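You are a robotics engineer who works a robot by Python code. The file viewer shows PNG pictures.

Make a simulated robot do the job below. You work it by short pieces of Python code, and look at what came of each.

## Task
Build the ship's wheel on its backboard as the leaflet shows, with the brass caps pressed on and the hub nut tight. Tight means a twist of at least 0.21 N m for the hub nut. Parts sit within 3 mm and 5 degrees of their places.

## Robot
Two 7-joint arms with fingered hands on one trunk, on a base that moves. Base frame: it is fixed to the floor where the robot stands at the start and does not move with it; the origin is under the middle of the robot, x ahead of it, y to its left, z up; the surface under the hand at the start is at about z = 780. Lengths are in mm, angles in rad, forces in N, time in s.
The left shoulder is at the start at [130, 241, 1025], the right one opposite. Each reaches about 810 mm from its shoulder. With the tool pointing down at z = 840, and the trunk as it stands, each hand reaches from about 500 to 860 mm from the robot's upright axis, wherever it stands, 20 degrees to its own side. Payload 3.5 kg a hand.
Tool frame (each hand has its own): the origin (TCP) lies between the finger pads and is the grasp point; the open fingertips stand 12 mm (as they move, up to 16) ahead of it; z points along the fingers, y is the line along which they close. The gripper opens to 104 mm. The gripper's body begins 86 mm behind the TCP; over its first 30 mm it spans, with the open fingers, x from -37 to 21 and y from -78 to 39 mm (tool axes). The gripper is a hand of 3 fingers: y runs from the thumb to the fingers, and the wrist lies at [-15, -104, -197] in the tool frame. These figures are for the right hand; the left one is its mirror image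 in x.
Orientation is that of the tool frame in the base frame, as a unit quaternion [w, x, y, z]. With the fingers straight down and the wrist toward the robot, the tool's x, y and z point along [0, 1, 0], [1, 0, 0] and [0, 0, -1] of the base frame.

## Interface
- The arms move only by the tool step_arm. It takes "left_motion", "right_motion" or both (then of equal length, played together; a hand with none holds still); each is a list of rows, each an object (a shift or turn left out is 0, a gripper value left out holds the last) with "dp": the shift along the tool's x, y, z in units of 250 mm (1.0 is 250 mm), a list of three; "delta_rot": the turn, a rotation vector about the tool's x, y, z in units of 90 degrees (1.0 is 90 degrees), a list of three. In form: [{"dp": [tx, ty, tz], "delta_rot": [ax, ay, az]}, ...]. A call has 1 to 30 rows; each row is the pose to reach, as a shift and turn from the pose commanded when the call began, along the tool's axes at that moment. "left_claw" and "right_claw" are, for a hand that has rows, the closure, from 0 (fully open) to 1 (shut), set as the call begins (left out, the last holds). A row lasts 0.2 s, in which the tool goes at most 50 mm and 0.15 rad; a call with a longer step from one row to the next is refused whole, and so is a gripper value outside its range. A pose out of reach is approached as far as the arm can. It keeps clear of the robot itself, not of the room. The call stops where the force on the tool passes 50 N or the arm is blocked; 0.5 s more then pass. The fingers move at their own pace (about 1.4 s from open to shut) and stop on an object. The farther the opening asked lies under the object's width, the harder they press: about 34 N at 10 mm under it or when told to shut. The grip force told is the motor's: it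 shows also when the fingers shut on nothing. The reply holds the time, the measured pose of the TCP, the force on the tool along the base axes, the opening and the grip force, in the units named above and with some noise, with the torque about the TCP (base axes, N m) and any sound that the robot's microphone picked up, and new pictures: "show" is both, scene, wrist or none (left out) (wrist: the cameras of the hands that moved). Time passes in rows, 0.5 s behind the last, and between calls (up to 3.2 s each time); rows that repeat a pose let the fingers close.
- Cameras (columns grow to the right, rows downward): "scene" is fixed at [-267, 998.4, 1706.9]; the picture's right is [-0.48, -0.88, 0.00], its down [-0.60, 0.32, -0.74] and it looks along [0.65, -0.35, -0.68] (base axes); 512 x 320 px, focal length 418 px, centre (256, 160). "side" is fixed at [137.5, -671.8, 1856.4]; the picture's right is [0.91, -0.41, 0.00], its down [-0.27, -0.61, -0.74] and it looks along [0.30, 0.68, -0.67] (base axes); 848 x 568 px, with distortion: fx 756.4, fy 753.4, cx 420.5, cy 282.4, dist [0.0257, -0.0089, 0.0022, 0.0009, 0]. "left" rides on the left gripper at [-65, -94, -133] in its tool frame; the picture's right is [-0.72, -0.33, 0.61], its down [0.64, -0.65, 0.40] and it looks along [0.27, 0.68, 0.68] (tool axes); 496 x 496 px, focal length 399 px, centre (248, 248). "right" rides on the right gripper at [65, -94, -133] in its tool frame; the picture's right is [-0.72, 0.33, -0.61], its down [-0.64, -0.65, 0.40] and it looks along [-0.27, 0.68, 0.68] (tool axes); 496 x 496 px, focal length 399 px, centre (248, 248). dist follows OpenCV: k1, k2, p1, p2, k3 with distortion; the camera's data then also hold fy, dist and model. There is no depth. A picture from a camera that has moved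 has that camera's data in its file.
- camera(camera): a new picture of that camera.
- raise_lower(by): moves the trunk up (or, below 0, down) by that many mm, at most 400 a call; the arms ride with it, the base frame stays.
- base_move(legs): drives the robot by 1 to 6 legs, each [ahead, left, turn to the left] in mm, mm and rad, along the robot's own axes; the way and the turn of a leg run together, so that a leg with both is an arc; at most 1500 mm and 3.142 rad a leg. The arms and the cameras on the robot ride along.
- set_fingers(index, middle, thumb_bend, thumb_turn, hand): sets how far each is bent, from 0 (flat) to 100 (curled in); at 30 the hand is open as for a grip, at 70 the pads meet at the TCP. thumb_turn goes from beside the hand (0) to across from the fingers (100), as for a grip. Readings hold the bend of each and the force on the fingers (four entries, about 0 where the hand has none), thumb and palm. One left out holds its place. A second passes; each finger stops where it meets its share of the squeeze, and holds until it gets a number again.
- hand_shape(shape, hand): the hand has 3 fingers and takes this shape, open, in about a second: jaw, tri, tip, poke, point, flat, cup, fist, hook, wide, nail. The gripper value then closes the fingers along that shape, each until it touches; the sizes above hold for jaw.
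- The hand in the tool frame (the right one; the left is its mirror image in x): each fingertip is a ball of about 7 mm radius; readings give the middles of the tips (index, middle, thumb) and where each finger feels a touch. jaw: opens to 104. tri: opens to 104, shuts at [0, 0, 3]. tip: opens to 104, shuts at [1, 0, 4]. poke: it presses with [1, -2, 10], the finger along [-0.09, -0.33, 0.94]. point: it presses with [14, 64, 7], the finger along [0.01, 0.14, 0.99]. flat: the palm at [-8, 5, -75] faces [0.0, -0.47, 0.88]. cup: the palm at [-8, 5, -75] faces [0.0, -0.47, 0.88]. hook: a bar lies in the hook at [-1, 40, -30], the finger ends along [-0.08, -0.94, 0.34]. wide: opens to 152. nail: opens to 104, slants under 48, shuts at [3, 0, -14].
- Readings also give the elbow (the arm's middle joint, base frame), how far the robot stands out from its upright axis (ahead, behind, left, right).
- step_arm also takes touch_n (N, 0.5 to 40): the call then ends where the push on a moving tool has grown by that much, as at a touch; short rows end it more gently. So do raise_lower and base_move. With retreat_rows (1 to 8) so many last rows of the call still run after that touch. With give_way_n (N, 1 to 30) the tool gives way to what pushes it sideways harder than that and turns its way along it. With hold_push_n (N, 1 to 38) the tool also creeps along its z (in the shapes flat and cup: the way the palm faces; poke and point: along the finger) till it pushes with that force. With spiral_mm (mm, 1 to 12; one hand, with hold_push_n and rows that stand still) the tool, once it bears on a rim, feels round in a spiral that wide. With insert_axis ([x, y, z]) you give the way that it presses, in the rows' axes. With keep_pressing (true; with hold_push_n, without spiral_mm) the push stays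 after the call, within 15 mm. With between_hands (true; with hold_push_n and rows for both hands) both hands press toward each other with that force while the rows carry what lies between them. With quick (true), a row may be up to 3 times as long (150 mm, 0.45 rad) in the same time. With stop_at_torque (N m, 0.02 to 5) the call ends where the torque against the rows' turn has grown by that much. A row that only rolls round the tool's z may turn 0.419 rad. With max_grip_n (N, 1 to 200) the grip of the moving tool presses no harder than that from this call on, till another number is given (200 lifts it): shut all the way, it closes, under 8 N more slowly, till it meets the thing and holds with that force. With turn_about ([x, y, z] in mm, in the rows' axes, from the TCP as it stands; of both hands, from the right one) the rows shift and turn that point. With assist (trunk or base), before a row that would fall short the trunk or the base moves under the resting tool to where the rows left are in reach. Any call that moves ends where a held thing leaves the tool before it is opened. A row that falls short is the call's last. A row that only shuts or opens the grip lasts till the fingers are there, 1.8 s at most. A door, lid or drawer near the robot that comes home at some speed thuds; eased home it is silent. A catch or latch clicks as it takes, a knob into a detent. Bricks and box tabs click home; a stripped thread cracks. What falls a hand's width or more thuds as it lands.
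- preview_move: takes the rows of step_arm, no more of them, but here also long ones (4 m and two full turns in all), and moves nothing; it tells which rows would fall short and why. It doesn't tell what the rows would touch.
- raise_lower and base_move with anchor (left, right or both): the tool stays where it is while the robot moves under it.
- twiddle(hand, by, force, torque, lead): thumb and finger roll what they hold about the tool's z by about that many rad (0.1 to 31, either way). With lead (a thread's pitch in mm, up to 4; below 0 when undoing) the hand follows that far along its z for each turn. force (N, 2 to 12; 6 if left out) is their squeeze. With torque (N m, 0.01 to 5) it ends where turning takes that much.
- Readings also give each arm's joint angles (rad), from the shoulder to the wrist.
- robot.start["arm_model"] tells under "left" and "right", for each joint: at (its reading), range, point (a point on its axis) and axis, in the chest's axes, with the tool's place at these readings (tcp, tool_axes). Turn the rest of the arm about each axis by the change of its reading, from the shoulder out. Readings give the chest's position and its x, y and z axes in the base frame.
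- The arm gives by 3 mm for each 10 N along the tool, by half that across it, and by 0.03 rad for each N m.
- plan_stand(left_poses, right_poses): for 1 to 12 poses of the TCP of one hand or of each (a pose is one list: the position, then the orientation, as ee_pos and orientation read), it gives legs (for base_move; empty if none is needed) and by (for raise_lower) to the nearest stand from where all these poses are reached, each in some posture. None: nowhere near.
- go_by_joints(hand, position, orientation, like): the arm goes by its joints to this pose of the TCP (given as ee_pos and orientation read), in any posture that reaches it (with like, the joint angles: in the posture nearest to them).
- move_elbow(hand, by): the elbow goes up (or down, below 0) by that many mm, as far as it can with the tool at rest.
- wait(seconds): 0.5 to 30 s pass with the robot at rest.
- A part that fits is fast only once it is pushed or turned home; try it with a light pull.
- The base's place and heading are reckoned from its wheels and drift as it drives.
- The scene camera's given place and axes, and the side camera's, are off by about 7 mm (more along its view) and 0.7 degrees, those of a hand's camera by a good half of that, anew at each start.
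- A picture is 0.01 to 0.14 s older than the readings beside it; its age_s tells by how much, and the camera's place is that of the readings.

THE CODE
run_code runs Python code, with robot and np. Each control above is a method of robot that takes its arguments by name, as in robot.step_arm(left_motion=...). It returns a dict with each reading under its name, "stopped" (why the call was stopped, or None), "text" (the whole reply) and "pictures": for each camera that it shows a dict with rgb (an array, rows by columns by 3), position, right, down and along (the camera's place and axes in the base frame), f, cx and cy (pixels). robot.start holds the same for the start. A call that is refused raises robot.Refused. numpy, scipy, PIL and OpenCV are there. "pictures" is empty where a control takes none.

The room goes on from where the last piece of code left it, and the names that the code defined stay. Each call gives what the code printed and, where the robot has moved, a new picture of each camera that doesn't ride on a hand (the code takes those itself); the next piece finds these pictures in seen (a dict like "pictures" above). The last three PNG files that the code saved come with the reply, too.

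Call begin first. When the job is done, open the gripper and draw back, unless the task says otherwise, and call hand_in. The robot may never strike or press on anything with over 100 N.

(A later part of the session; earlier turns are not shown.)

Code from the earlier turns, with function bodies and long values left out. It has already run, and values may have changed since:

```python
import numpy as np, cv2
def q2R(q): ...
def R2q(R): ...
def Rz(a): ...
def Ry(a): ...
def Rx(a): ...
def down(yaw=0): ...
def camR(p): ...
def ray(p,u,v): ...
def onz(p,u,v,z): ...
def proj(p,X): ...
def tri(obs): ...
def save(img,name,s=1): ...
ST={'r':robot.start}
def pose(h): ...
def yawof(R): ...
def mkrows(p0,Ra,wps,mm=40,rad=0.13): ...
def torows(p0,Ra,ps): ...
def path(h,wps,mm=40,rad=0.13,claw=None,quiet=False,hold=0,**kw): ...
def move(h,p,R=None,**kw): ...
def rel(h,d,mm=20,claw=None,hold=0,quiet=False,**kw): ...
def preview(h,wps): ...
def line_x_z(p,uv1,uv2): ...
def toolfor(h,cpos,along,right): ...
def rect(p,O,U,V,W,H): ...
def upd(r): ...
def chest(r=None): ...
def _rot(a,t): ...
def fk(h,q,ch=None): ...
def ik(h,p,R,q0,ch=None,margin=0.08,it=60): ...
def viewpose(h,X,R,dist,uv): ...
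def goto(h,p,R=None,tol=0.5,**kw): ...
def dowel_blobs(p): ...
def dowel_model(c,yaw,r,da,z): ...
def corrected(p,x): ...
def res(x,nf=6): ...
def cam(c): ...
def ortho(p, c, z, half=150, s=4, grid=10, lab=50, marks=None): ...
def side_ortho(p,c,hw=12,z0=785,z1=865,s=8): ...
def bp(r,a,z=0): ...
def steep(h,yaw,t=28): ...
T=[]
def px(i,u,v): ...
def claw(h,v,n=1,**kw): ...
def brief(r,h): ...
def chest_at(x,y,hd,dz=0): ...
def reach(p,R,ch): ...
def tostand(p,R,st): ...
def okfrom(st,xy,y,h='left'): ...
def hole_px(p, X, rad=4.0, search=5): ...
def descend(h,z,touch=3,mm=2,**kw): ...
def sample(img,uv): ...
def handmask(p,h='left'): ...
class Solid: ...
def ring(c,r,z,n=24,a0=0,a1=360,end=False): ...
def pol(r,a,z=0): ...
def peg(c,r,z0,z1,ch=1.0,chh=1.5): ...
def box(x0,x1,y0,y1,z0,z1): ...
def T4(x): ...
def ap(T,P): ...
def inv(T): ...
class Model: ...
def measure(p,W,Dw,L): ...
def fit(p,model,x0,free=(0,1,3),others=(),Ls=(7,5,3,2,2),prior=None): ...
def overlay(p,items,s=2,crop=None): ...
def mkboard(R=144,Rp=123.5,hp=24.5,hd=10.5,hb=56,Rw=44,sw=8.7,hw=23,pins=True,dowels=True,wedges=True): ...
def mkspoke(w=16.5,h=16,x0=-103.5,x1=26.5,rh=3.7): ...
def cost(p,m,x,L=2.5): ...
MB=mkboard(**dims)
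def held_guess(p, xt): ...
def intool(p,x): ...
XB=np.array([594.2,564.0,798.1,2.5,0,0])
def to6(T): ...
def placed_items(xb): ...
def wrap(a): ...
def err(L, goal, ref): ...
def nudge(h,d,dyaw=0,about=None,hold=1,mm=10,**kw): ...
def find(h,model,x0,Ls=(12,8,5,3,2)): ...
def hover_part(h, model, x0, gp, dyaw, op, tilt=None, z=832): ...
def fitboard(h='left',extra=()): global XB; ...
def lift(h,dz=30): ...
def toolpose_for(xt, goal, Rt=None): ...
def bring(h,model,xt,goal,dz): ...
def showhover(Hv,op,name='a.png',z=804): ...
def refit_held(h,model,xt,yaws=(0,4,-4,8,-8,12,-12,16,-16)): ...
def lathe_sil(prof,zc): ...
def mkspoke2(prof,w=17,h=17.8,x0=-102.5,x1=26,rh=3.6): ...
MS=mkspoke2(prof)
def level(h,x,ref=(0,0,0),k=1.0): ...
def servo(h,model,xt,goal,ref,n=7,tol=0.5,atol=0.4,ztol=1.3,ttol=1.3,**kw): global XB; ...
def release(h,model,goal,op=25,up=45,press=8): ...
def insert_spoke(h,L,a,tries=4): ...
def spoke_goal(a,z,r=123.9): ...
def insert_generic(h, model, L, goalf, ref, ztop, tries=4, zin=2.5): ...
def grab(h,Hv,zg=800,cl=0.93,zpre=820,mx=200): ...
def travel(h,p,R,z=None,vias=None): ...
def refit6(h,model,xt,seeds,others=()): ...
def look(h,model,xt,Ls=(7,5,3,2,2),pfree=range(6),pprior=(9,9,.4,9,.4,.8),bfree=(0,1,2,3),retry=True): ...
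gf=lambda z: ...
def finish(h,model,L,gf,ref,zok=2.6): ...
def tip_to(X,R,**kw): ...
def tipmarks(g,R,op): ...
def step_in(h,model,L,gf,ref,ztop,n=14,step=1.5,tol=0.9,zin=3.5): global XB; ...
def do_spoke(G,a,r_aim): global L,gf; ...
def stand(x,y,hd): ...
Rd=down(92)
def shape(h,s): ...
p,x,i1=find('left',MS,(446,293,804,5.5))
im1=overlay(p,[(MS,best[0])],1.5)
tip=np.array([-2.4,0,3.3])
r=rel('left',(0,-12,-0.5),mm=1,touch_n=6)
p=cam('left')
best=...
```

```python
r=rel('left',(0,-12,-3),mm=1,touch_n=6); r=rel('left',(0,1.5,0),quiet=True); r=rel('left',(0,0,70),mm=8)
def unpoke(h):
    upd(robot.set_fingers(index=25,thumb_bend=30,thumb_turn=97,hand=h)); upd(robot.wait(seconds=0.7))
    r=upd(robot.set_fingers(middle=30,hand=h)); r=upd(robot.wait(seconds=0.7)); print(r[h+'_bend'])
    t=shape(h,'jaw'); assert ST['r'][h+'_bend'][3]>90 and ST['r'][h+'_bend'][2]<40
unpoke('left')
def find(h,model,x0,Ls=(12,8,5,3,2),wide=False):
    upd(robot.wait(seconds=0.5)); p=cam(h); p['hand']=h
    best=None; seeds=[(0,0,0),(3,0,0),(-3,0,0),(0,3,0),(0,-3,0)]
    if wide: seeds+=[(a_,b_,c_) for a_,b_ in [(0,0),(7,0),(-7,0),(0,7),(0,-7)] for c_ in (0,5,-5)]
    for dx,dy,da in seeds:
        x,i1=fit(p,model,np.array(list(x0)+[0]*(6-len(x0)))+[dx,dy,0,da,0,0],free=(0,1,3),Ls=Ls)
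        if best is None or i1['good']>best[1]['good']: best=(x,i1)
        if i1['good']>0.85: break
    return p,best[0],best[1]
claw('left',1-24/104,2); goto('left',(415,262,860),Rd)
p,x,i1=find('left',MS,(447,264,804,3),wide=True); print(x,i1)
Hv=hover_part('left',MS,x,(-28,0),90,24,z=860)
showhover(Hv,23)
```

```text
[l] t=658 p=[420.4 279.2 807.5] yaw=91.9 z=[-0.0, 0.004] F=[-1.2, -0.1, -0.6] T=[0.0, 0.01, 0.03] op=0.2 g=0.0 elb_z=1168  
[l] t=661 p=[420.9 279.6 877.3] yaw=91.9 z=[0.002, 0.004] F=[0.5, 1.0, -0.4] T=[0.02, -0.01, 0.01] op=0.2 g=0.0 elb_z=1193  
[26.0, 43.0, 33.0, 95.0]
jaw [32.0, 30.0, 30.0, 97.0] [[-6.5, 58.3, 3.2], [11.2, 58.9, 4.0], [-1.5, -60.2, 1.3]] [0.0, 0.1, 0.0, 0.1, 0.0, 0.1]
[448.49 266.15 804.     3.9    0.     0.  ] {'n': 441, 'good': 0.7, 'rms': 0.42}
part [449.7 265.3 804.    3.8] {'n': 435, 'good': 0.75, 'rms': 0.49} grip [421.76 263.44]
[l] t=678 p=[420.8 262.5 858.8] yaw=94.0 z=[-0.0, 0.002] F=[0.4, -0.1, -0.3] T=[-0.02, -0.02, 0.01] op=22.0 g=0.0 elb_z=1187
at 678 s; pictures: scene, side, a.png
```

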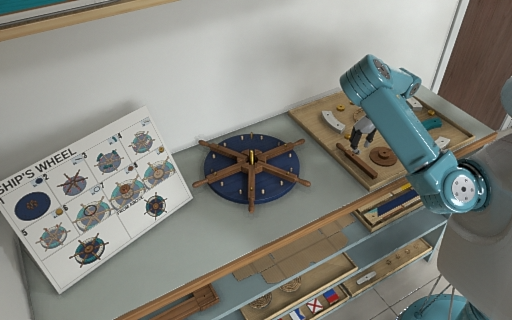

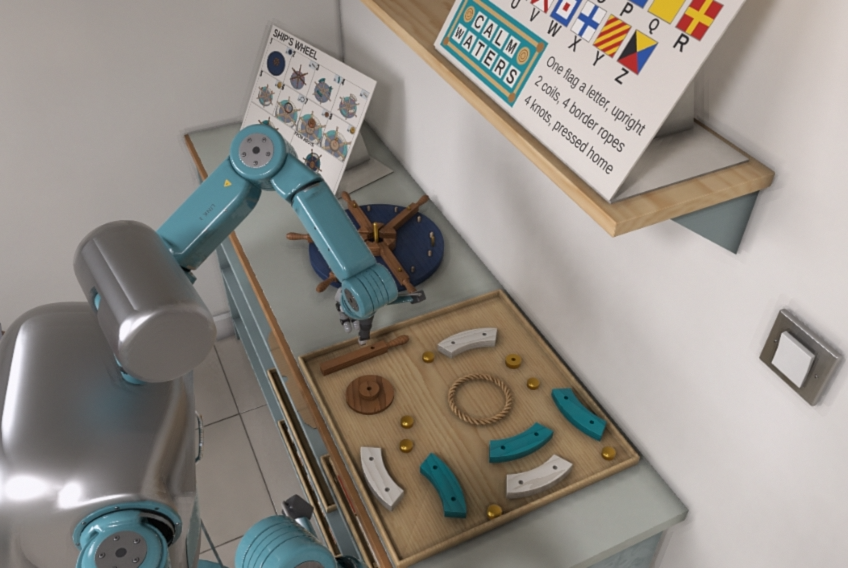

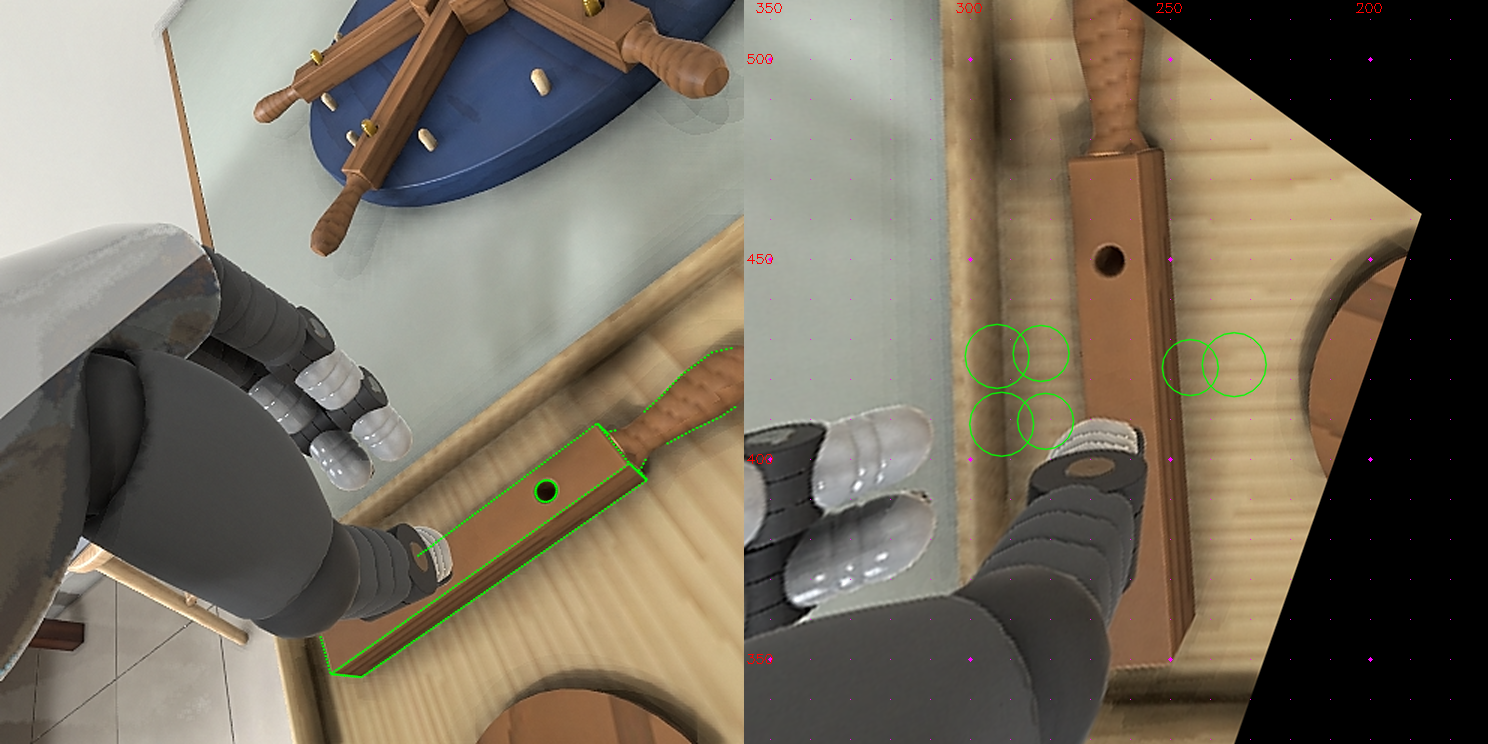

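```python
def step_in(h,model,L,gf,ref,ztop,n=14,step=1.5,tol=0.9,zin=3.5):
    global XB
    for k in range(n):
        d,da,c=err(L,gf(0),ref); F=np.array(ST['r'].get(h+'_mean force',[0,0,0])); fl=np.hypot(*F[:2]); z=-d[2]
        if z<ztop-zin: print('in'); L['ok']=True; return L
        if L['i1']['good']<0.55 or np.abs(L['x'][4:]).max()>7: break
        e=np.hypot(*d[:2]); dz=-step if (e<tol and abs(da)<1.0 and F[2]<1.0) else (0 if F[2]<1.5 else 1)
        dxy=np.clip(d[:2]*0.6,-1.5,1.5)
        if z>ztop+4: dz=-(z-ztop-2.5)
        if fl>1.8 and z<ztop+0.5: dxy=F[:2]/fl*min(1.0,0.3*fl); dz=-step if F[2]<2.5 else 0
        nudge(h,np.r_[dxy,dz],da*0.5,c)
        L=look(h,model,L['xt']); XB=L['xb'].copy(); d,da,c=err(L,gf(0),ref); F=np.array(ST['r'][h+'_mean force'])
        print(' st',d,round(da,2),L['x'][4:],L['i1']['good'],F,pose(h)[0][2])
    L['ok']=-err(L,gf(0),ref)[0][2]<ztop-zin; return L
Hv['g']=Hv['g']+[0,-0.8,0]
goto('left',(Hv['g'][0],Hv['g'][1],835),Hv['R'])
G=grab('left',Hv); a=-30
if G:
    lift('left'); travel('left',(470,330,930),down(65),z=930)
    stand(-5,155,-25)
    do_spoke(G,a,124.2)
```

```text
[l] t=684 p=[422.8 264.  799.4] yaw=94.2 z=[-0.0, 0.008] F=[0.5, -0.1, 0.1] T=[0.01, 0.01, 0.02] op=22.0 g=0.1 elb_z=1179  
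[l] t=686 p=[422.5 264.1 799.3] yaw=94.2 z=[-0.0, 0.008] F=[-0.5, -0.9, 0.0] T=[0.0, -0.02, -0.01] op=12.7 g=18.5 elb_z=1179  
[12.8, 5.9, 0.0, 0.0, 18.6, 0.0]
held [ -26.48   -1.77   -3.23  179.8    -0.38 -178.96] {'n': 354, 'good': 0.81, 'rms': 0.39}
stand None [-6.4, 150.8, -0.432] [591.2, 218.5, 930.1] [214.7, -393.5, 1050.3]
[l] t=703 p=[657.6 518.1 847.6] yaw=62.0 z=[-0.005, 0.003] F=[-0.4, -0.4, -0.3] T=[0.0, -0.01, 0.02] op=12.4 g=17.3 elb_z=1013  
 err [-0.15 -0.97 -7.61] 0.02 tilt [1.66 1.09] 0.9 0.84 352 board [573.05 561.43 795.76   2.05]
 err [ 1.29  0.14 -0.49] 1.12 tilt [-0.59 -0.26] 0.9 0.85 351 board [571.59 561.44 796.15   2.21]
 err [-0.26 -0.06  0.35] 0.65 tilt [-1.53 -0.64] 0.94 0.84 388 board [572.6  561.62 796.79   2.1 ]
 err [-0.66 -0.49  0.68] 0.19 tilt [ 0.01 -0.15] 0.94 0.85 379 board [572.18 561.44 796.48   2.16]
 st [ -0.6   -0.62 -26.67] 0.21 [-0.04 -0.07] 0.95 [ 0.22  0.11 -0.12] 839.3
 st [ -0.74  -0.44 -25.11] -0.1 [-0.45 -0.28] 0.92 [-0.18 -0.16 -0.43] 836.4
 st [  0.7   -0.31 -23.57] -0.18 [-0.1  -0.24] 0.96 [-0.31  0.51 -0.23] 835.8
 st [ -0.08   0.47 -21.46] 0.14 [ 0.04 -0.02] 0.94 [ 0.72  0.12 -0.49] 834.1
 st [  0.73  -0.18 -20.48] 0.02 [-0.19  0.41] 0.97 [-0.07 -0.11 -0.29] 831.4
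in
 fin [  0.29  -0.21 -11.93] -0.23 [0.41 0.57] 0.95 F [-0.32 -0.56 -0.21] tcp z 824.1 
 fin [-0.02  0.15 -2.82] -0.34 [0.45 0.57] 0.98 F [ 0.2   0.11 -0.07] tcp z 814.2 
 fin [ 0.17  0.39 -0.54] -0.13 [0.13 1.13] 0.96 F [-0.6   0.09  1.51] tcp z 812.2 STOP
board [572.75 562.27 797.8    2.24] {'n': 468, 'good': 0.82, 'rms': 0.41}
placed [107.67 -62.4   17.8  -30.05] goal [107.3  -61.95  17.8  -30.  ] {'n': 303, 'good': 0.84, 'rms': 0.37}
at 726 s; pictures: scene, side, a.png
```

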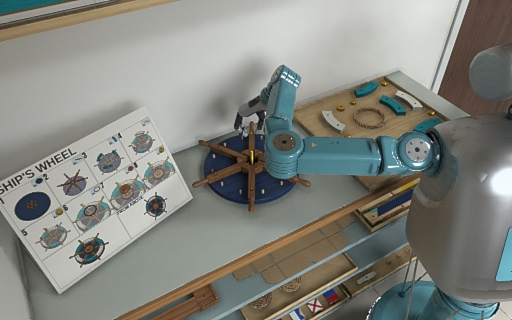

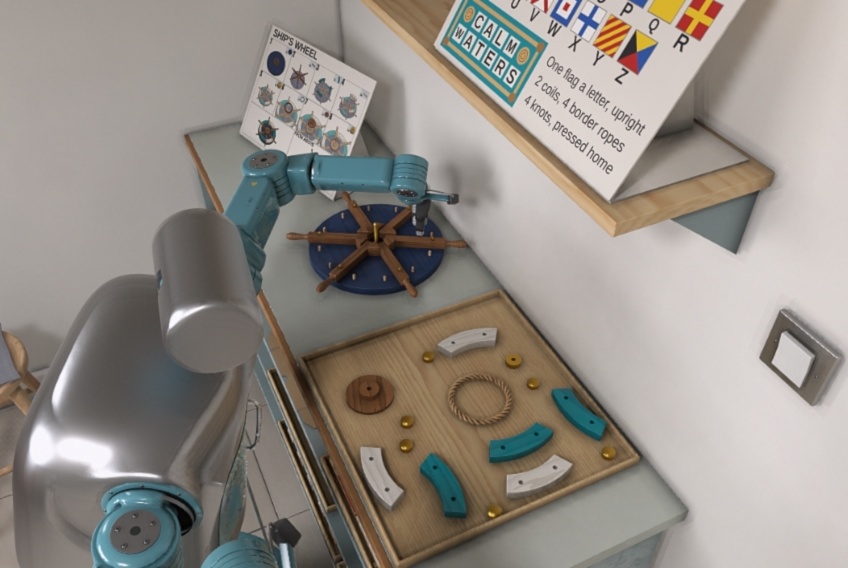

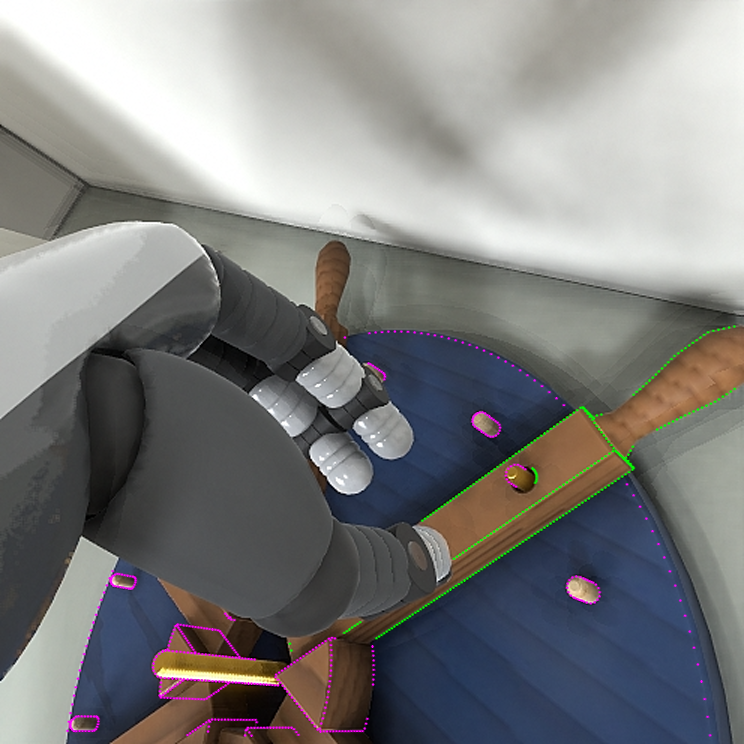

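```python
RP=123.9
def mkrim(Ri=108,Ro=140,s=11,h=17.8,rh=3.6,step=1.3):
    ai=30-np.degrees(np.arcsin(s/Ri)); ao=30-np.degrees(np.arcsin(s/Ro)); c=(-RP,0)
    ni=int(2*np.radians(ai)*Ri/step); no=int(2*np.radians(ao)*Ro/step)
    I=ring(c,Ri,0,ni,-ai,ai,True); O=ring(c,Ro,0,no,-ao,ao,True)
    def seg(a,b): n=max(3,int(np.linalg.norm(b-a)/step)); return a+(np.arange(n)[:,None]+.5)/n*(b-a)
    dz=np.array([0,0,-h]); cur=[I[1:-1],O[1:-1],seg(I[0],O[0]),seg(I[-1],O[-1])]
    for sg in(-1,1): cur.append(ring(pol(RP,15*sg)-[RP,0,0],rh,0,22))
    cur+=[I[1:-1]+dz,O[1:-1]+dz,seg(I[0],O[0])+dz,seg(I[-1],O[-1])+dz]+[seg(P_,P_+dz) for P_ in (I[0],I[-1],O[0],O[-1])]
    occ=[]; K=8
    for k in range(K):
        t=np.array([k,k+1])/K*2-1; e=0.25
        ai2=30-np.degrees(np.arcsin((s+e)/Ri)); ao2=30-np.degrees(np.arcsin((s+e)/Ro))
        V_=[pol(R_,a_*u,z)-[RP,0,0] for R_,a_ in((Ri+0.45,ai2),(Ro-e,ao2)) for u in t for z in(-0.2,-h+0.02)]
        occ.append(Solid(V_))
    m=Model([],cur,occl=occ); return m
rv=[(T[0],[630,221,804,92]),(T[1],[629,222,804,92]),(T[3],[598,-36,804,-91]),(T[2],[451,-53,804,-1]),(T[2],[586,-104,804,-92]),(T[3],[715,-18,804,182])]
rd=dict(Ri=108,Ro=140,s=11,h=17.8,rh=3.6)
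rv=[(v,fit(v,mkrim(**rd),x,Ls=(10,7,4,2))) for v,x in rv]; print([(r_[1][0][:4],r_[1][1]['good']) for r_ in rv]); rv=[(v,x[0]) for v,x in rv]
for rep in range(2):
  for key,vals in [('Ri',np.arange(106.5,109.6,.5)),('Ro',np.arange(139,142.1,.5)),('s',np.arange(9,12.6,.5)),('h',np.arange(16,19.6,.5)),('rh',np.arange(3.2,4.3,.2))]:
    cs=[]
    for v_ in vals:
        m=mkrim(**{**rd,key:v_}); cs.append(np.mean([cost(v,m,fit(v,m,x,Ls=(2,))[0]) for v,x in rv]))
    rd[key]=float(vals[np.argmax(cs)])
    if rep: print(key,rd[key],np.round(cs,3).tolist())
MR=mkrim(**rd)
for v,x in rv: print(fit(v,MR,x,free=(0,1,2,3),Ls=(3,2,2)))
save(np.hstack([overlay(T[2],[(MR,fit(T[2],MR,rv[3][1])[0]),(MR,fit(T[2],MR,rv[4][1])[0])],3,(220,50,496,260)),overlay(T[0],[(MR,fit(T[0],MR,rv[0][1])[0])],3,(270,160,440,370))]),'a.png')
```

```text
[(array([629.44, 219.76, 804.  ,  87.82]), 0.68), (array([627.12, 219.87, 804.  ,  87.  ]), 0.83), (array([598.17, -35.3 , 804.  , -88.84]), 0.88), (array([450.14, -53.11, 804.  ,  -1.05]), 0.89), (array([ 587.16, -103.57,  804.  ,  -87.99]), 0.93), (array([715.31, -18.24, 804.  , 181.72]), 0.87)]
Ri 107.0 [0.822, 0.886, 0.876, 0.799, 0.688, 0.612, 0.581]
Ro 140.5 [0.675, 0.763, 0.855, 0.886, 0.843, 0.753, 0.677]
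s 10.0 [0.777, 0.839, 0.892, 0.886, 0.831, 0.768, 0.736, 0.717]
h 16.0 [0.892, 0.887, 0.873, 0.853, 0.833, 0.808, 0.788, 0.771]
rh 3.6000000000000005 [0.88, 0.889, 0.892, 0.886, 0.872, 0.855]
(array([629.89, 220.62, 803.36,  87.44,   0.  ,   0.  ]), {'n': 387, 'good': 0.97, 'rms': 0.35})
(array([627.13, 220.26, 803.9 ,  87.38,   0.  ,   0.  ]), {'n': 389, 'good': 0.97, 'rms': 0.26})
(array([598.47, -36.2 , 802.8 , -88.7 ,   0.  ,   0.  ]), {'n': 368, 'good': 1.0, 'rms': 0.24})
(array([451.3 , -53.86, 801.21,  -1.16,   0.  ,   0.  ]), {'n': 388, 'good': 0.98, 'rms': 0.26})
(array([ 587.44, -104.32,  803.34,  -88.08,    0.  ,    0.  ]), {'n': 387, 'good': 0.97, 'rms': 0.27})
(array([715.79, -18.78, 802.71, 182.27,   0.  ,   0.  ]), {'n': 379, 'good': 0.95, 'rms': 0.29})
at 726 s; pictures: a.png
```

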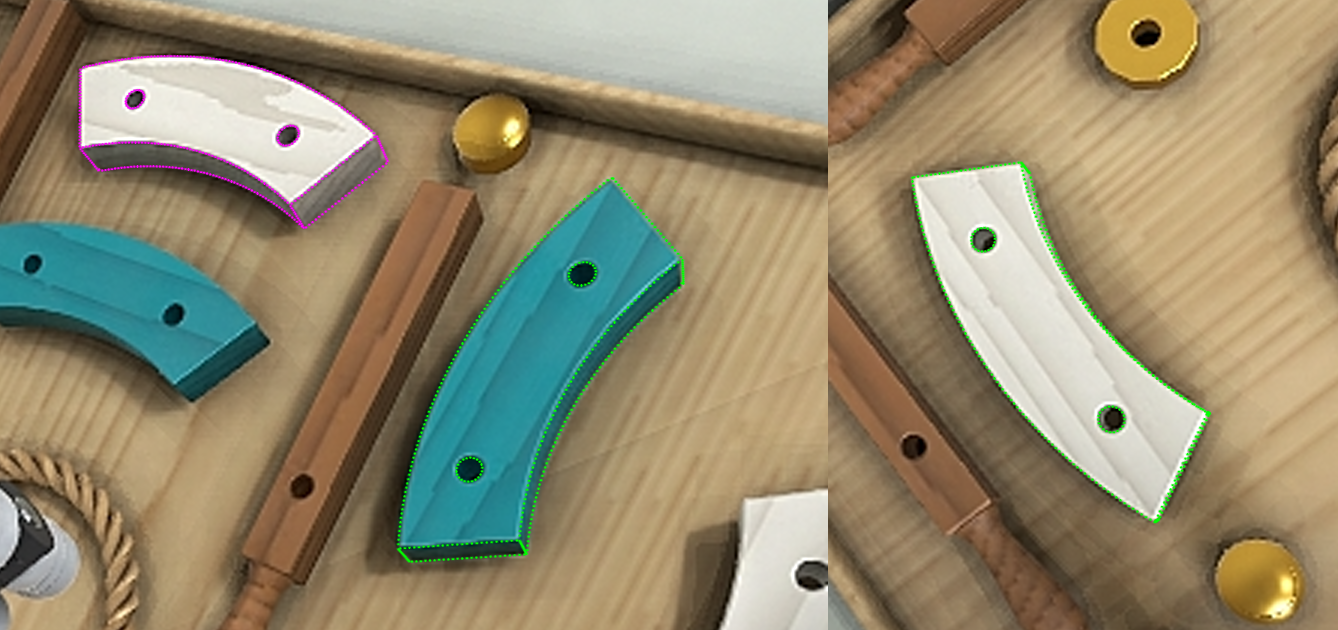

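```python
rd.update(s=10.2,h=16.8); MR=mkrim(**rd); HR=rd['h']
MB0=MB
def build_board(rims=()):
    so=list(MB0.solids); occ=[]; cur=list(MB0.curves)
    for k in range(6):
        T_=T4(spoke_goal(30+60*k,0,123.7)); so.append(Solid(ap(T_,MS.solids[0].V))); occ.append(Solid(ap(T_,MS.occl[0].V)))
    for a_ in rims:
        T_=T4(rim_goal(a_,0)); cur+=[ap(T_,C) for C in MR.curves]; occ+=[Solid(ap(T_,o.V)) for o in MR.occl]
    return Model(so,cur,occl=occ,step=1.8)
def rim_goal(a,z,r=123.9,t=0): return np.r_[pol(r,a,z+HR)+pol(t,a+90),a,0,0]
RIMS=[]; MB=build_board(); PLACED=[]
travel('left',viewpose('left',(572,562,798),down(20),330,(350,235)),down(20),z=930); p,xb=fitboard()
im0=overlay(p,[(MB,xb)],1.5); save(im0,'b.png')
Hv=hover_part('left',MR,(451,-55,804,-1),(0,0),0,41,z=860)
showhover(Hv,41)
```

```text
board [570.93 562.37 797.75   2.2 ] {'n': 1810, 'good': 0.82, 'rms': 0.48}
part [450.11 -57.92 804.     2.11] {'n': 328, 'good': 0.66, 'rms': 0.45} grip [450.11 -57.92]
[l] t=739 p=[452.  -54.5 860.4] yaw=-1.1 z=[0.001, 0.001] F=[-1.1, 0.0, -0.3] T=[0.03, -0.02, -0.01] op=38.2 g=0.1 elb_z=1111
at 739 s; pictures: scene, side, b.png, a.png
```

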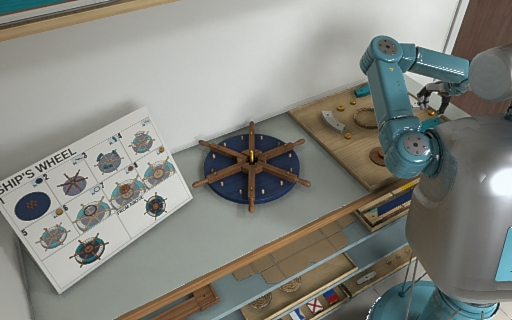

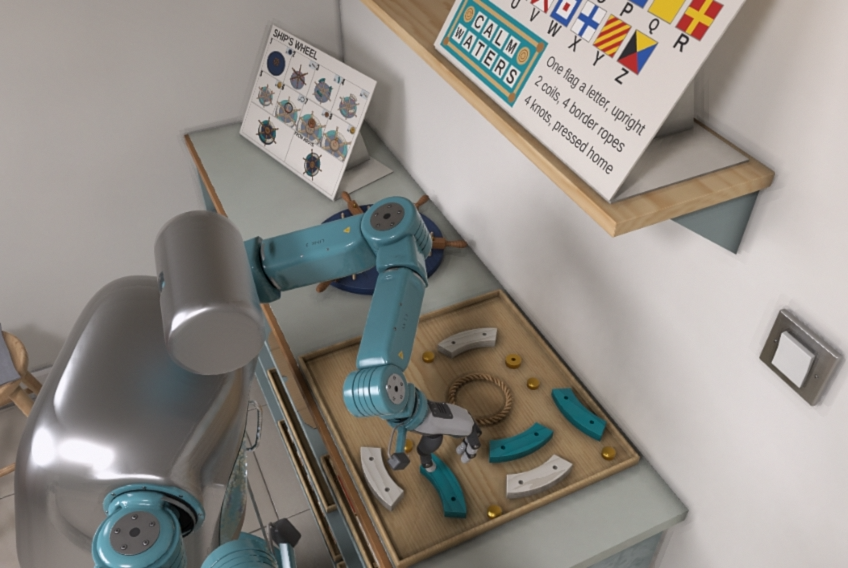

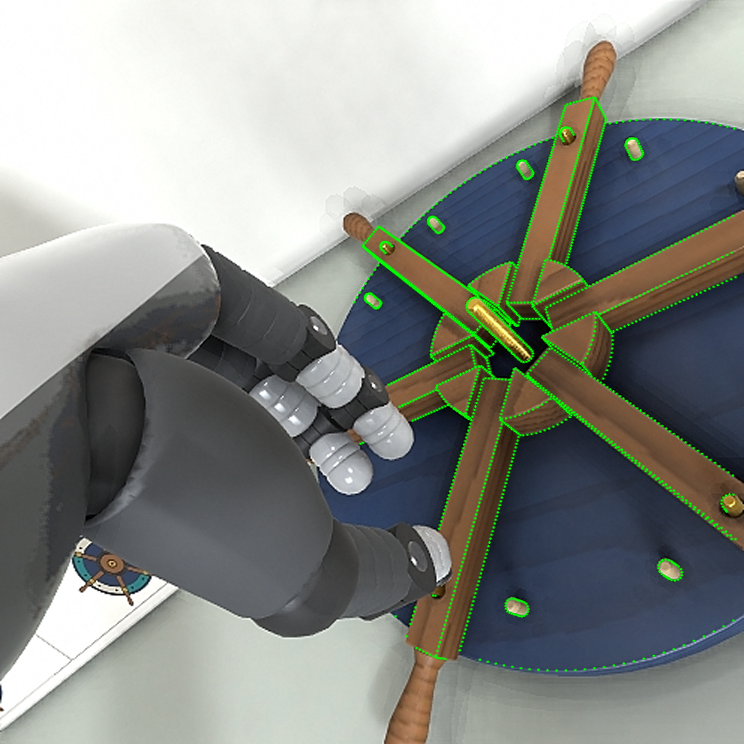

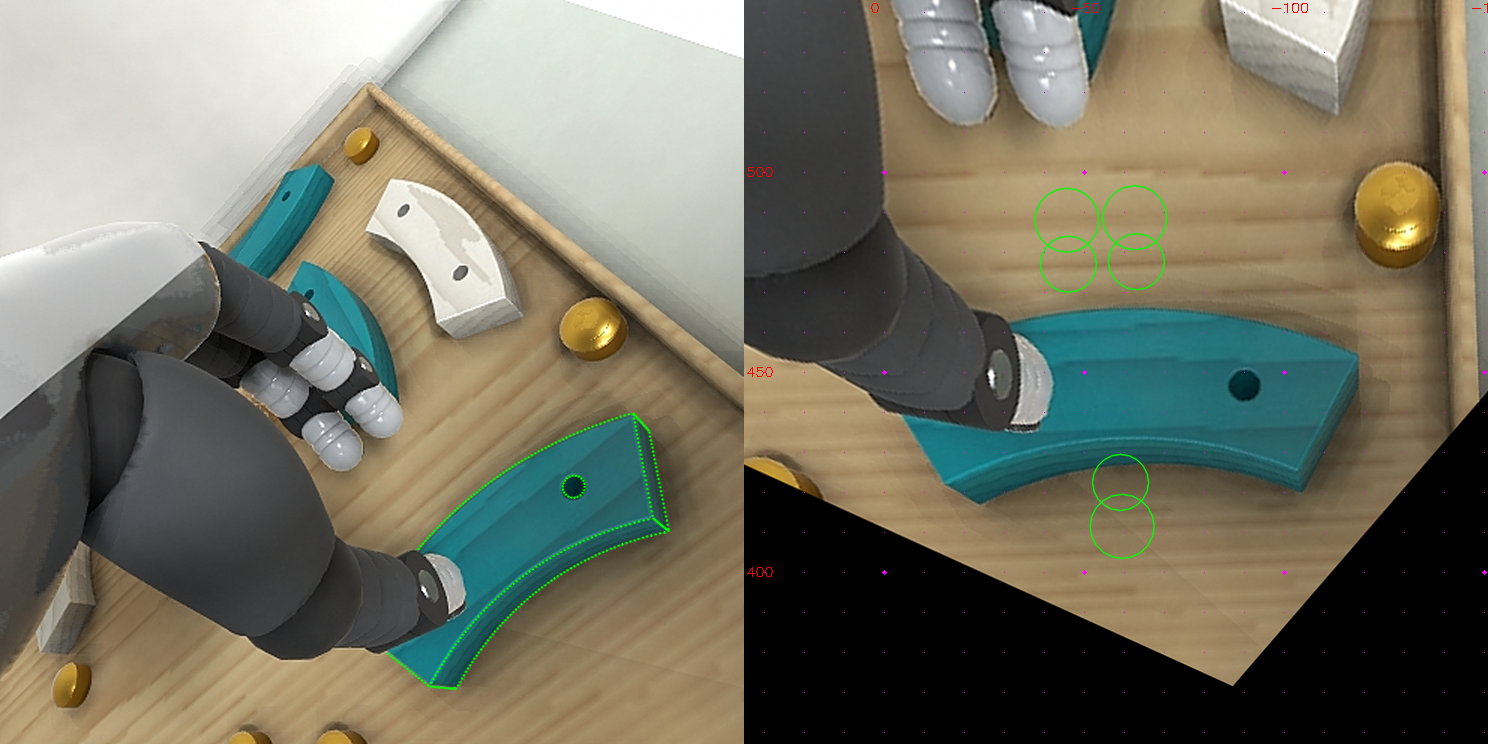

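```python
print(fit(Hv['p'],MR,Hv['x'],free=(0,1,2,3),Ls=(4,3,2)))
claw('left',1-45/104,2); goto('left',(Hv['g'][0],Hv['g'][1],835),Hv['R'])
G=grab('left',Hv,cl=0.78); a=60
REFR=np.array([-4.2,0,-HR])
if G:
    im1=overlay(G['p'],[(MR,G['x'])],1.5)
    lift('left'); bring('left',MR,G['xt'],rim_goal(a,18),18)
    gf=lambda z: rim_goal(a,z)
    L=servo('left',MR,G['xt'],gf(22),REFR,tol=0.8,atol=0.7,n=5)
    save(np.hstack([im1,overlay(L['p'],[(MR,L['x']),(MB,L['xb'])],1.5)]),'a.png')
```

```text
(array([451.06, -57.62, 801.4 ,   2.06,   0.  ,   0.  ]), {'n': 328, 'good': 0.94, 'rms': 0.37})
[l] t=747 p=[450.2 -60.3 800.1] yaw=1.8 z=[0.007, 0.004] F=[0.4, 0.6, -0.2] T=[0.0, -0.02, -0.02] op=43.5 g=0.1 elb_z=1081  
[l] t=749 p=[450.1 -60.2 800. ] yaw=1.7 z=[0.006, 0.003] F=[0.5, 0.0, 0.0] T=[-0.01, 0.04, -0.01] op=27.1 g=11.8 elb_z=1081  
[7.9, 4.3, 0.1, 0.0, 12.4, 0.0]
held [   2.71   -1.1     0.52   88.65   -0.42 -179.13] {'n': 246, 'good': 0.91, 'rms': 0.29}
[l] t=760 p=[631.6 671.4 850. ] yaw=60.8 z=[0.001, 0.012] F=[0.0, 0.3, -0.8] T=[-0.03, -0.01, 0.03] op=27.5 g=14.7 elb_z=982  
 err [  2.14  -0.83 -14.99] -0.1 tilt [-0.49  1.41] 0.85 0.91 226 board [574.47 563.84 797.7    1.99]
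 err [1.47 0.96 0.47] -0.41 tilt [1.74 0.49] 0.79 0.78 246 board [574.96 562.05 797.5    2.02]
 err [-0.63  0.13 -1.76] -0.36 tilt [-1.41 -0.04] 0.85 0.91 243 board [573.64 563.55 797.01   2.06]
 err [-0.51 -0.17 -1.25] 0.13 tilt [ 0.04 -0.06] 0.86 0.81 247 board [574.38 562.85 796.21   1.99]
at 765 s; pictures: scene, side, a.png
```

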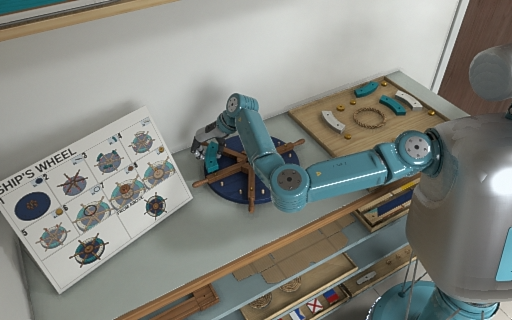

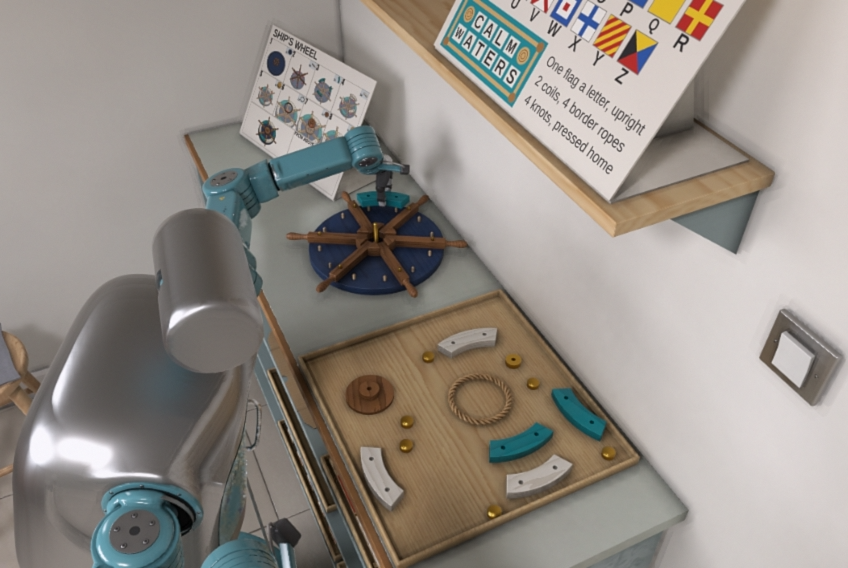

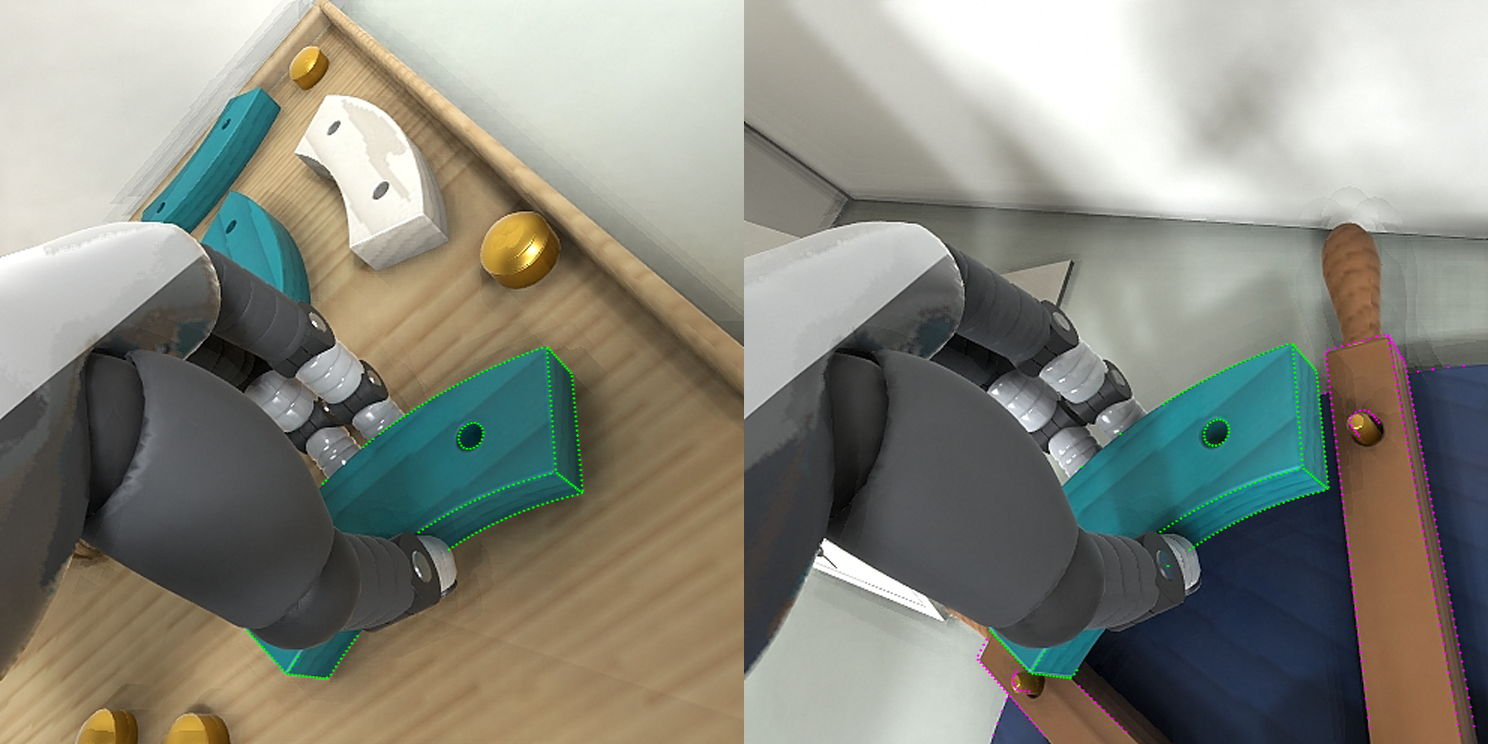

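```python
rd['h']=16.2; HR=16.2; MR=mkrim(**rd); REFR=np.array([-4.2,0,-HR])
L=look('left',MR,L['xt']); d,da,c=err(L,gf(0),REFR); print(d,da)
r=rel('left',(d[0]*0.6,d[1]*0.6,d[2]+14),mm=1,touch_n=3)
L=look('left',MR,L['xt']); d,da,c=err(L,gf(0),REFR); print(d,da,L['x'][4:],L['i1'],L['i2'],L['xb'],ST['r']['left_mean force'])
if not r['stopped']: L=step_in('left',MR,L,gf,REFR,11,n=8)
save(overlay(L['p'],[(MR,L['x']),(MB,L['xb'])],2,(100,150,496,496)),'a.png')
```

```text
[ -0.49   0.17 -24.01] 0.2763782743369063
[l] t=768 p=[633.8 671.1 826.1] yaw=60.2 z=[0.028, -0.012] F=[0.8, 0.4, 2.4] T=[-0.06, -0.02, 0.04] op=26.8 g=13.4 elb_z=977  
[ -0.63   1.44 -14.44] -0.9321777514834935 [ 1.74 -3.39] {'n': 204, 'good': 0.79, 'rms': 0.36} {'n': 231, 'good': 0.79, 'rms': 0.48} [574.07 563.42 796.69   1.97   0.     0.  ] [0.43, 0.23, 1.91]
 st [ -0.71   1.44 -15.17] -0.01 [ 1.61 -3.67] 0.79 [0.3  0.09 0.34] 827.1
 st [  0.56  -0.12 -12.47] 0.28 [ 1.16 -1.28] 0.9 [-0.13 -0.1  -0.46] 824.5
 st [  0.63  -0.03 -11.29] 0.22 [ 1.06 -1.2 ] 0.92 [-0.04  0.14 -0.29] 822.8
 st [ 0.89 -0.04 -8.85] -0.32 [1.08 0.61] 0.9 [-0.77 -0.87  0.28] 821.3
 st [ 0.29  0.02 -9.41] -0.05 [1.07 0.46] 0.92 [-0.66 -0.38  0.41] 820.7
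 st [ 0.26 -0.14 -8.85] -0.33 [0.9  0.65] 0.93 [-0.77 -1.61  0.03] 820.1
 st [ 0.27 -0.01 -6.46] -0.09 [0.87 1.25] 0.92 [-1.41 -0.39  0.58] 817.5
in
at 776 s; pictures: scene, side, a.png
```

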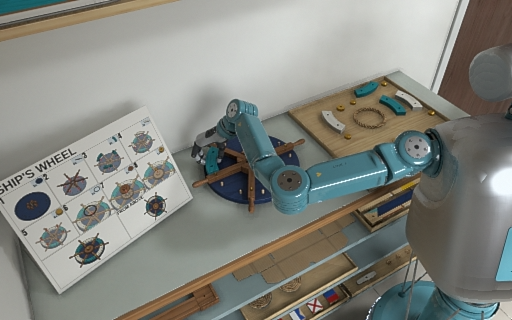

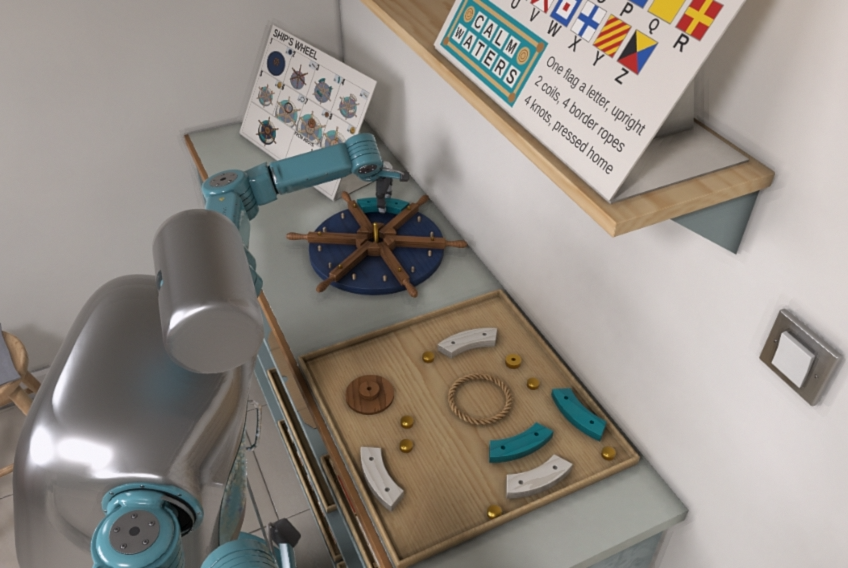

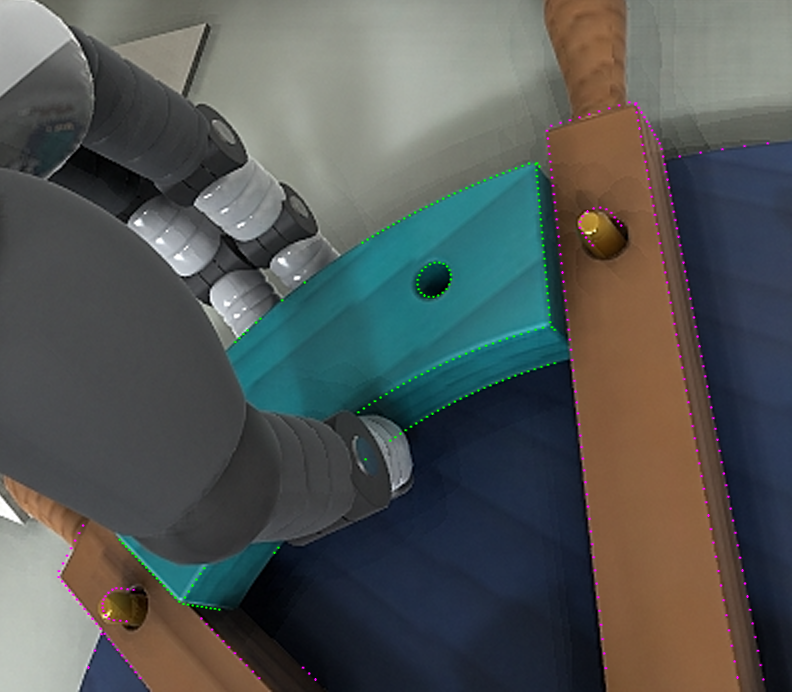

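```python
L=finish('left',MR,L,gf,REFR,zok=2.0)
r=rel('left',(0,0,0),hold=6,hold_push_n=12)
L=look('left',MR,L['xt']); print(err(L,gf(0),REFR)[:2],L['x'][4:],ST['r']['left_mean force'],pose('left')[0])
save(overlay(L['p'],[(MR,L['x']),(MB,L['xb'])],2,(100,150,496,496)),'a.png')
```

```text
fin [ 0.42  0.1  -0.53] 0.3 [0.61 0.24] 0.94 F [-1.44  0.72  5.28] tcp z 812.0 
 fin [ 1.16  0.18 -1.58] -0.74 [0.3  1.43] 0.88 F [-0.29 -0.19 10.07] tcp z 809.8 
 fin [ 0.44  0.01 -0.42] 0.26 [0.53 0.26] 0.94 F [-1.74 -0.6   3.84] tcp z 810.0 STOP
[l] t=785 p=[632.5 670.7 809.5] yaw=59.9 z=[0.034, -0.005] F=[-2.7, 2.0, 13.2] T=[-0.12, 0.08, 0.06] op=28.2 g=18.3 elb_z=972  
(array([ 0.36,  0.11, -0.58]), np.float64(0.20417253607533326)) [0.29 0.41] [-3.07, 1.55, 13.03] [632.4 670.7 809.4]
at 786 s; pictures: scene, side, a.png
```

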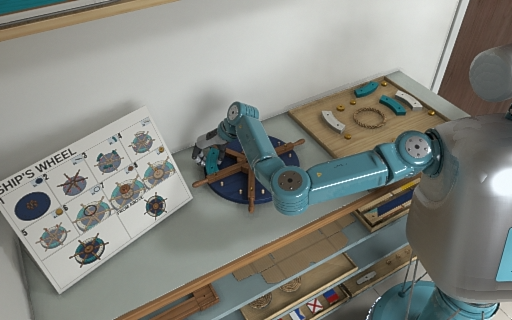

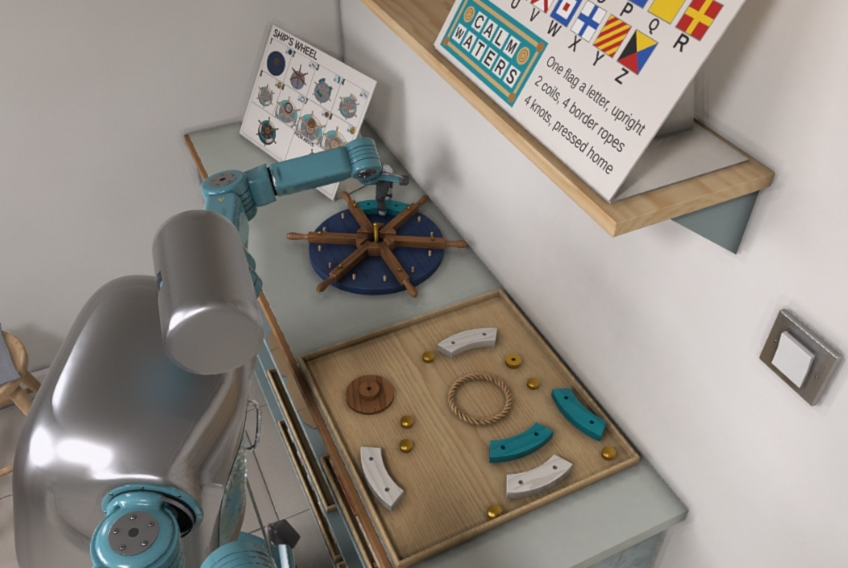

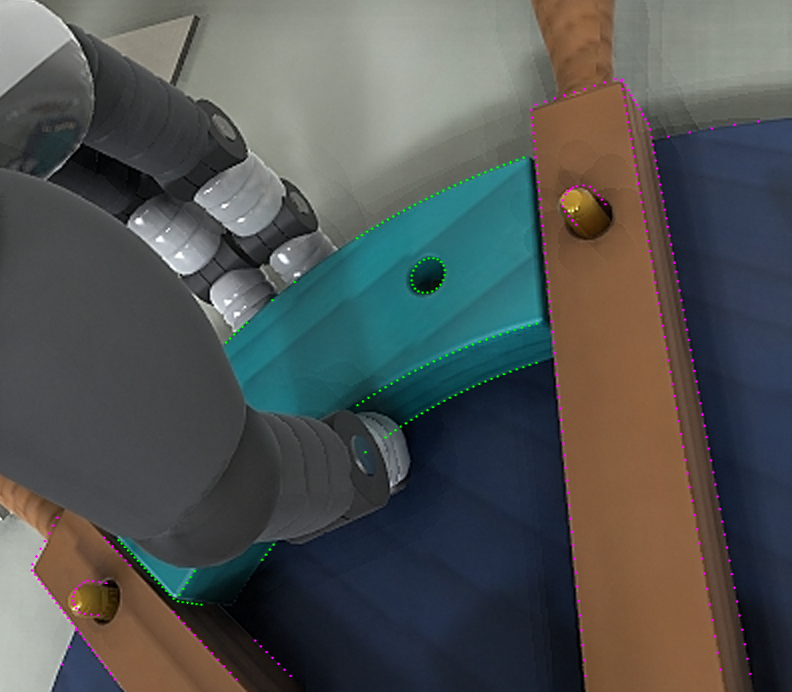

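```python
def release_rim(h,a,op=44,press=0):
    global MB
    if press: rel(h,(0,0,0),hold=4,hold_push_n=press,quiet=True)
    claw(h,1-op/104,3); rel(h,(0,0,50),mm=6,quiet=True)
    PLACED[:]=[(MR,rim_goal(a,0))]; p,xb=fitboard(h); PLACED[:]=[]
    x,i1=fit(p,MR,to6(T4(xb)@T4(rim_goal(a,0))),free=(0,1,2,3),others=[(MB,T4(xb))],Ls=(4,3,2,2)); print('placed',to6(inv(T4(xb))@T4(x))[:4],'goal',rim_goal(a,0)[:4],i1)
    im=overlay(p,[(MR,x),(MB,xb)],1.5); RIMS.append(a); MB=build_board(RIMS); return im
def finish(h,model,L,gf,ref,zok=2.6):
    for t in range(6):
        d,da,c=err(L,gf(0),ref); z=-d[2]; F=np.array(ST['r'].get(h+'_mean force',[0,0,0])); fl=np.hypot(*F[:2])
        if fl>1.2: nudge(h,np.r_[F[:2]/fl*min(0.9,0.3*fl),0],hold=0)
        r=rel(h,(0,0,-min(z+2.5,9)),mm=1,touch_n=6,quiet=True)
        L=look(h,model,L['xt']); d,da,c=err(L,gf(0),ref); z=-d[2]; F=np.array(ST['r'][h+'_mean force'])
        print(' fin',d,round(da,2),L['x'][4:],L['i1']['good'],'F',F,'tcp z',pose(h)[0][2],'STOP' if r['stopped'] else '')
        if np.abs(L['x'][4:]).max()>6: break
        if z<zok and (r['stopped'] or F[2]>2.5): L['ok']=True; return L
    L['ok']=False; return L
def do_rim(G,a):
    global L,gf
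    lift('left'); bring('left',MR,G['xt'],rim_goal(a,18),18)
    gf=lambda z: rim_goal(a,z)
    L=servo('left',MR,G['xt'],gf(21.5),REFR,tol=0.8,atol=0.7,n=6,ttol=2.0)
    if L['i1']['good']>0.5 and L['i2']['good']>0.5:
        L=step_in('left',MR,L,gf,REFR,18,n=6,step=2.5,zin=2.0,tol=1.1)
        if L['ok']: L=step_in('left',MR,L,gf,REFR,11,n=14)
        if L['ok']: L=finish('left',MR,L,gf,REFR,zok=2.0)
    if L['ok']: save(release_rim('left',a,press=8),'a.png')
    else: save(overlay(L['p'],[(MR,L['x']),(MB,L['xb'])],2),'a.png')
release_rim('left',60)
Hv=hover_part('left',MR,(598,-38,802,-88.7),(0,0),0,44,z=860)
showhover(Hv,43,z=802)
```

```text
board [574.24 562.55 796.85   2.02] {'n': 239, 'good': 0.85, 'rms': 0.48}
placed [ 61.37 107.7   15.36  59.65] goal [ 61.95 107.3   16.2   60.  ] {'n': 187, 'good': 1.0, 'rms': 0.29}
part [596.61 -38.1  802.   -88.6 ] {'n': 321, 'good': 0.85, 'rms': 0.48} grip [596.61 -38.1 ]
[l] t=800 p=[599.2 -37.8 861.5] yaw=-88.6 z=[-0.002, -0.0] F=[0.2, 0.4, 0.6] T=[0.01, 0.01, -0.01] op=42.9 g=0.1 elb_z=1053
at 800 s; pictures: scene, side, a.png
```

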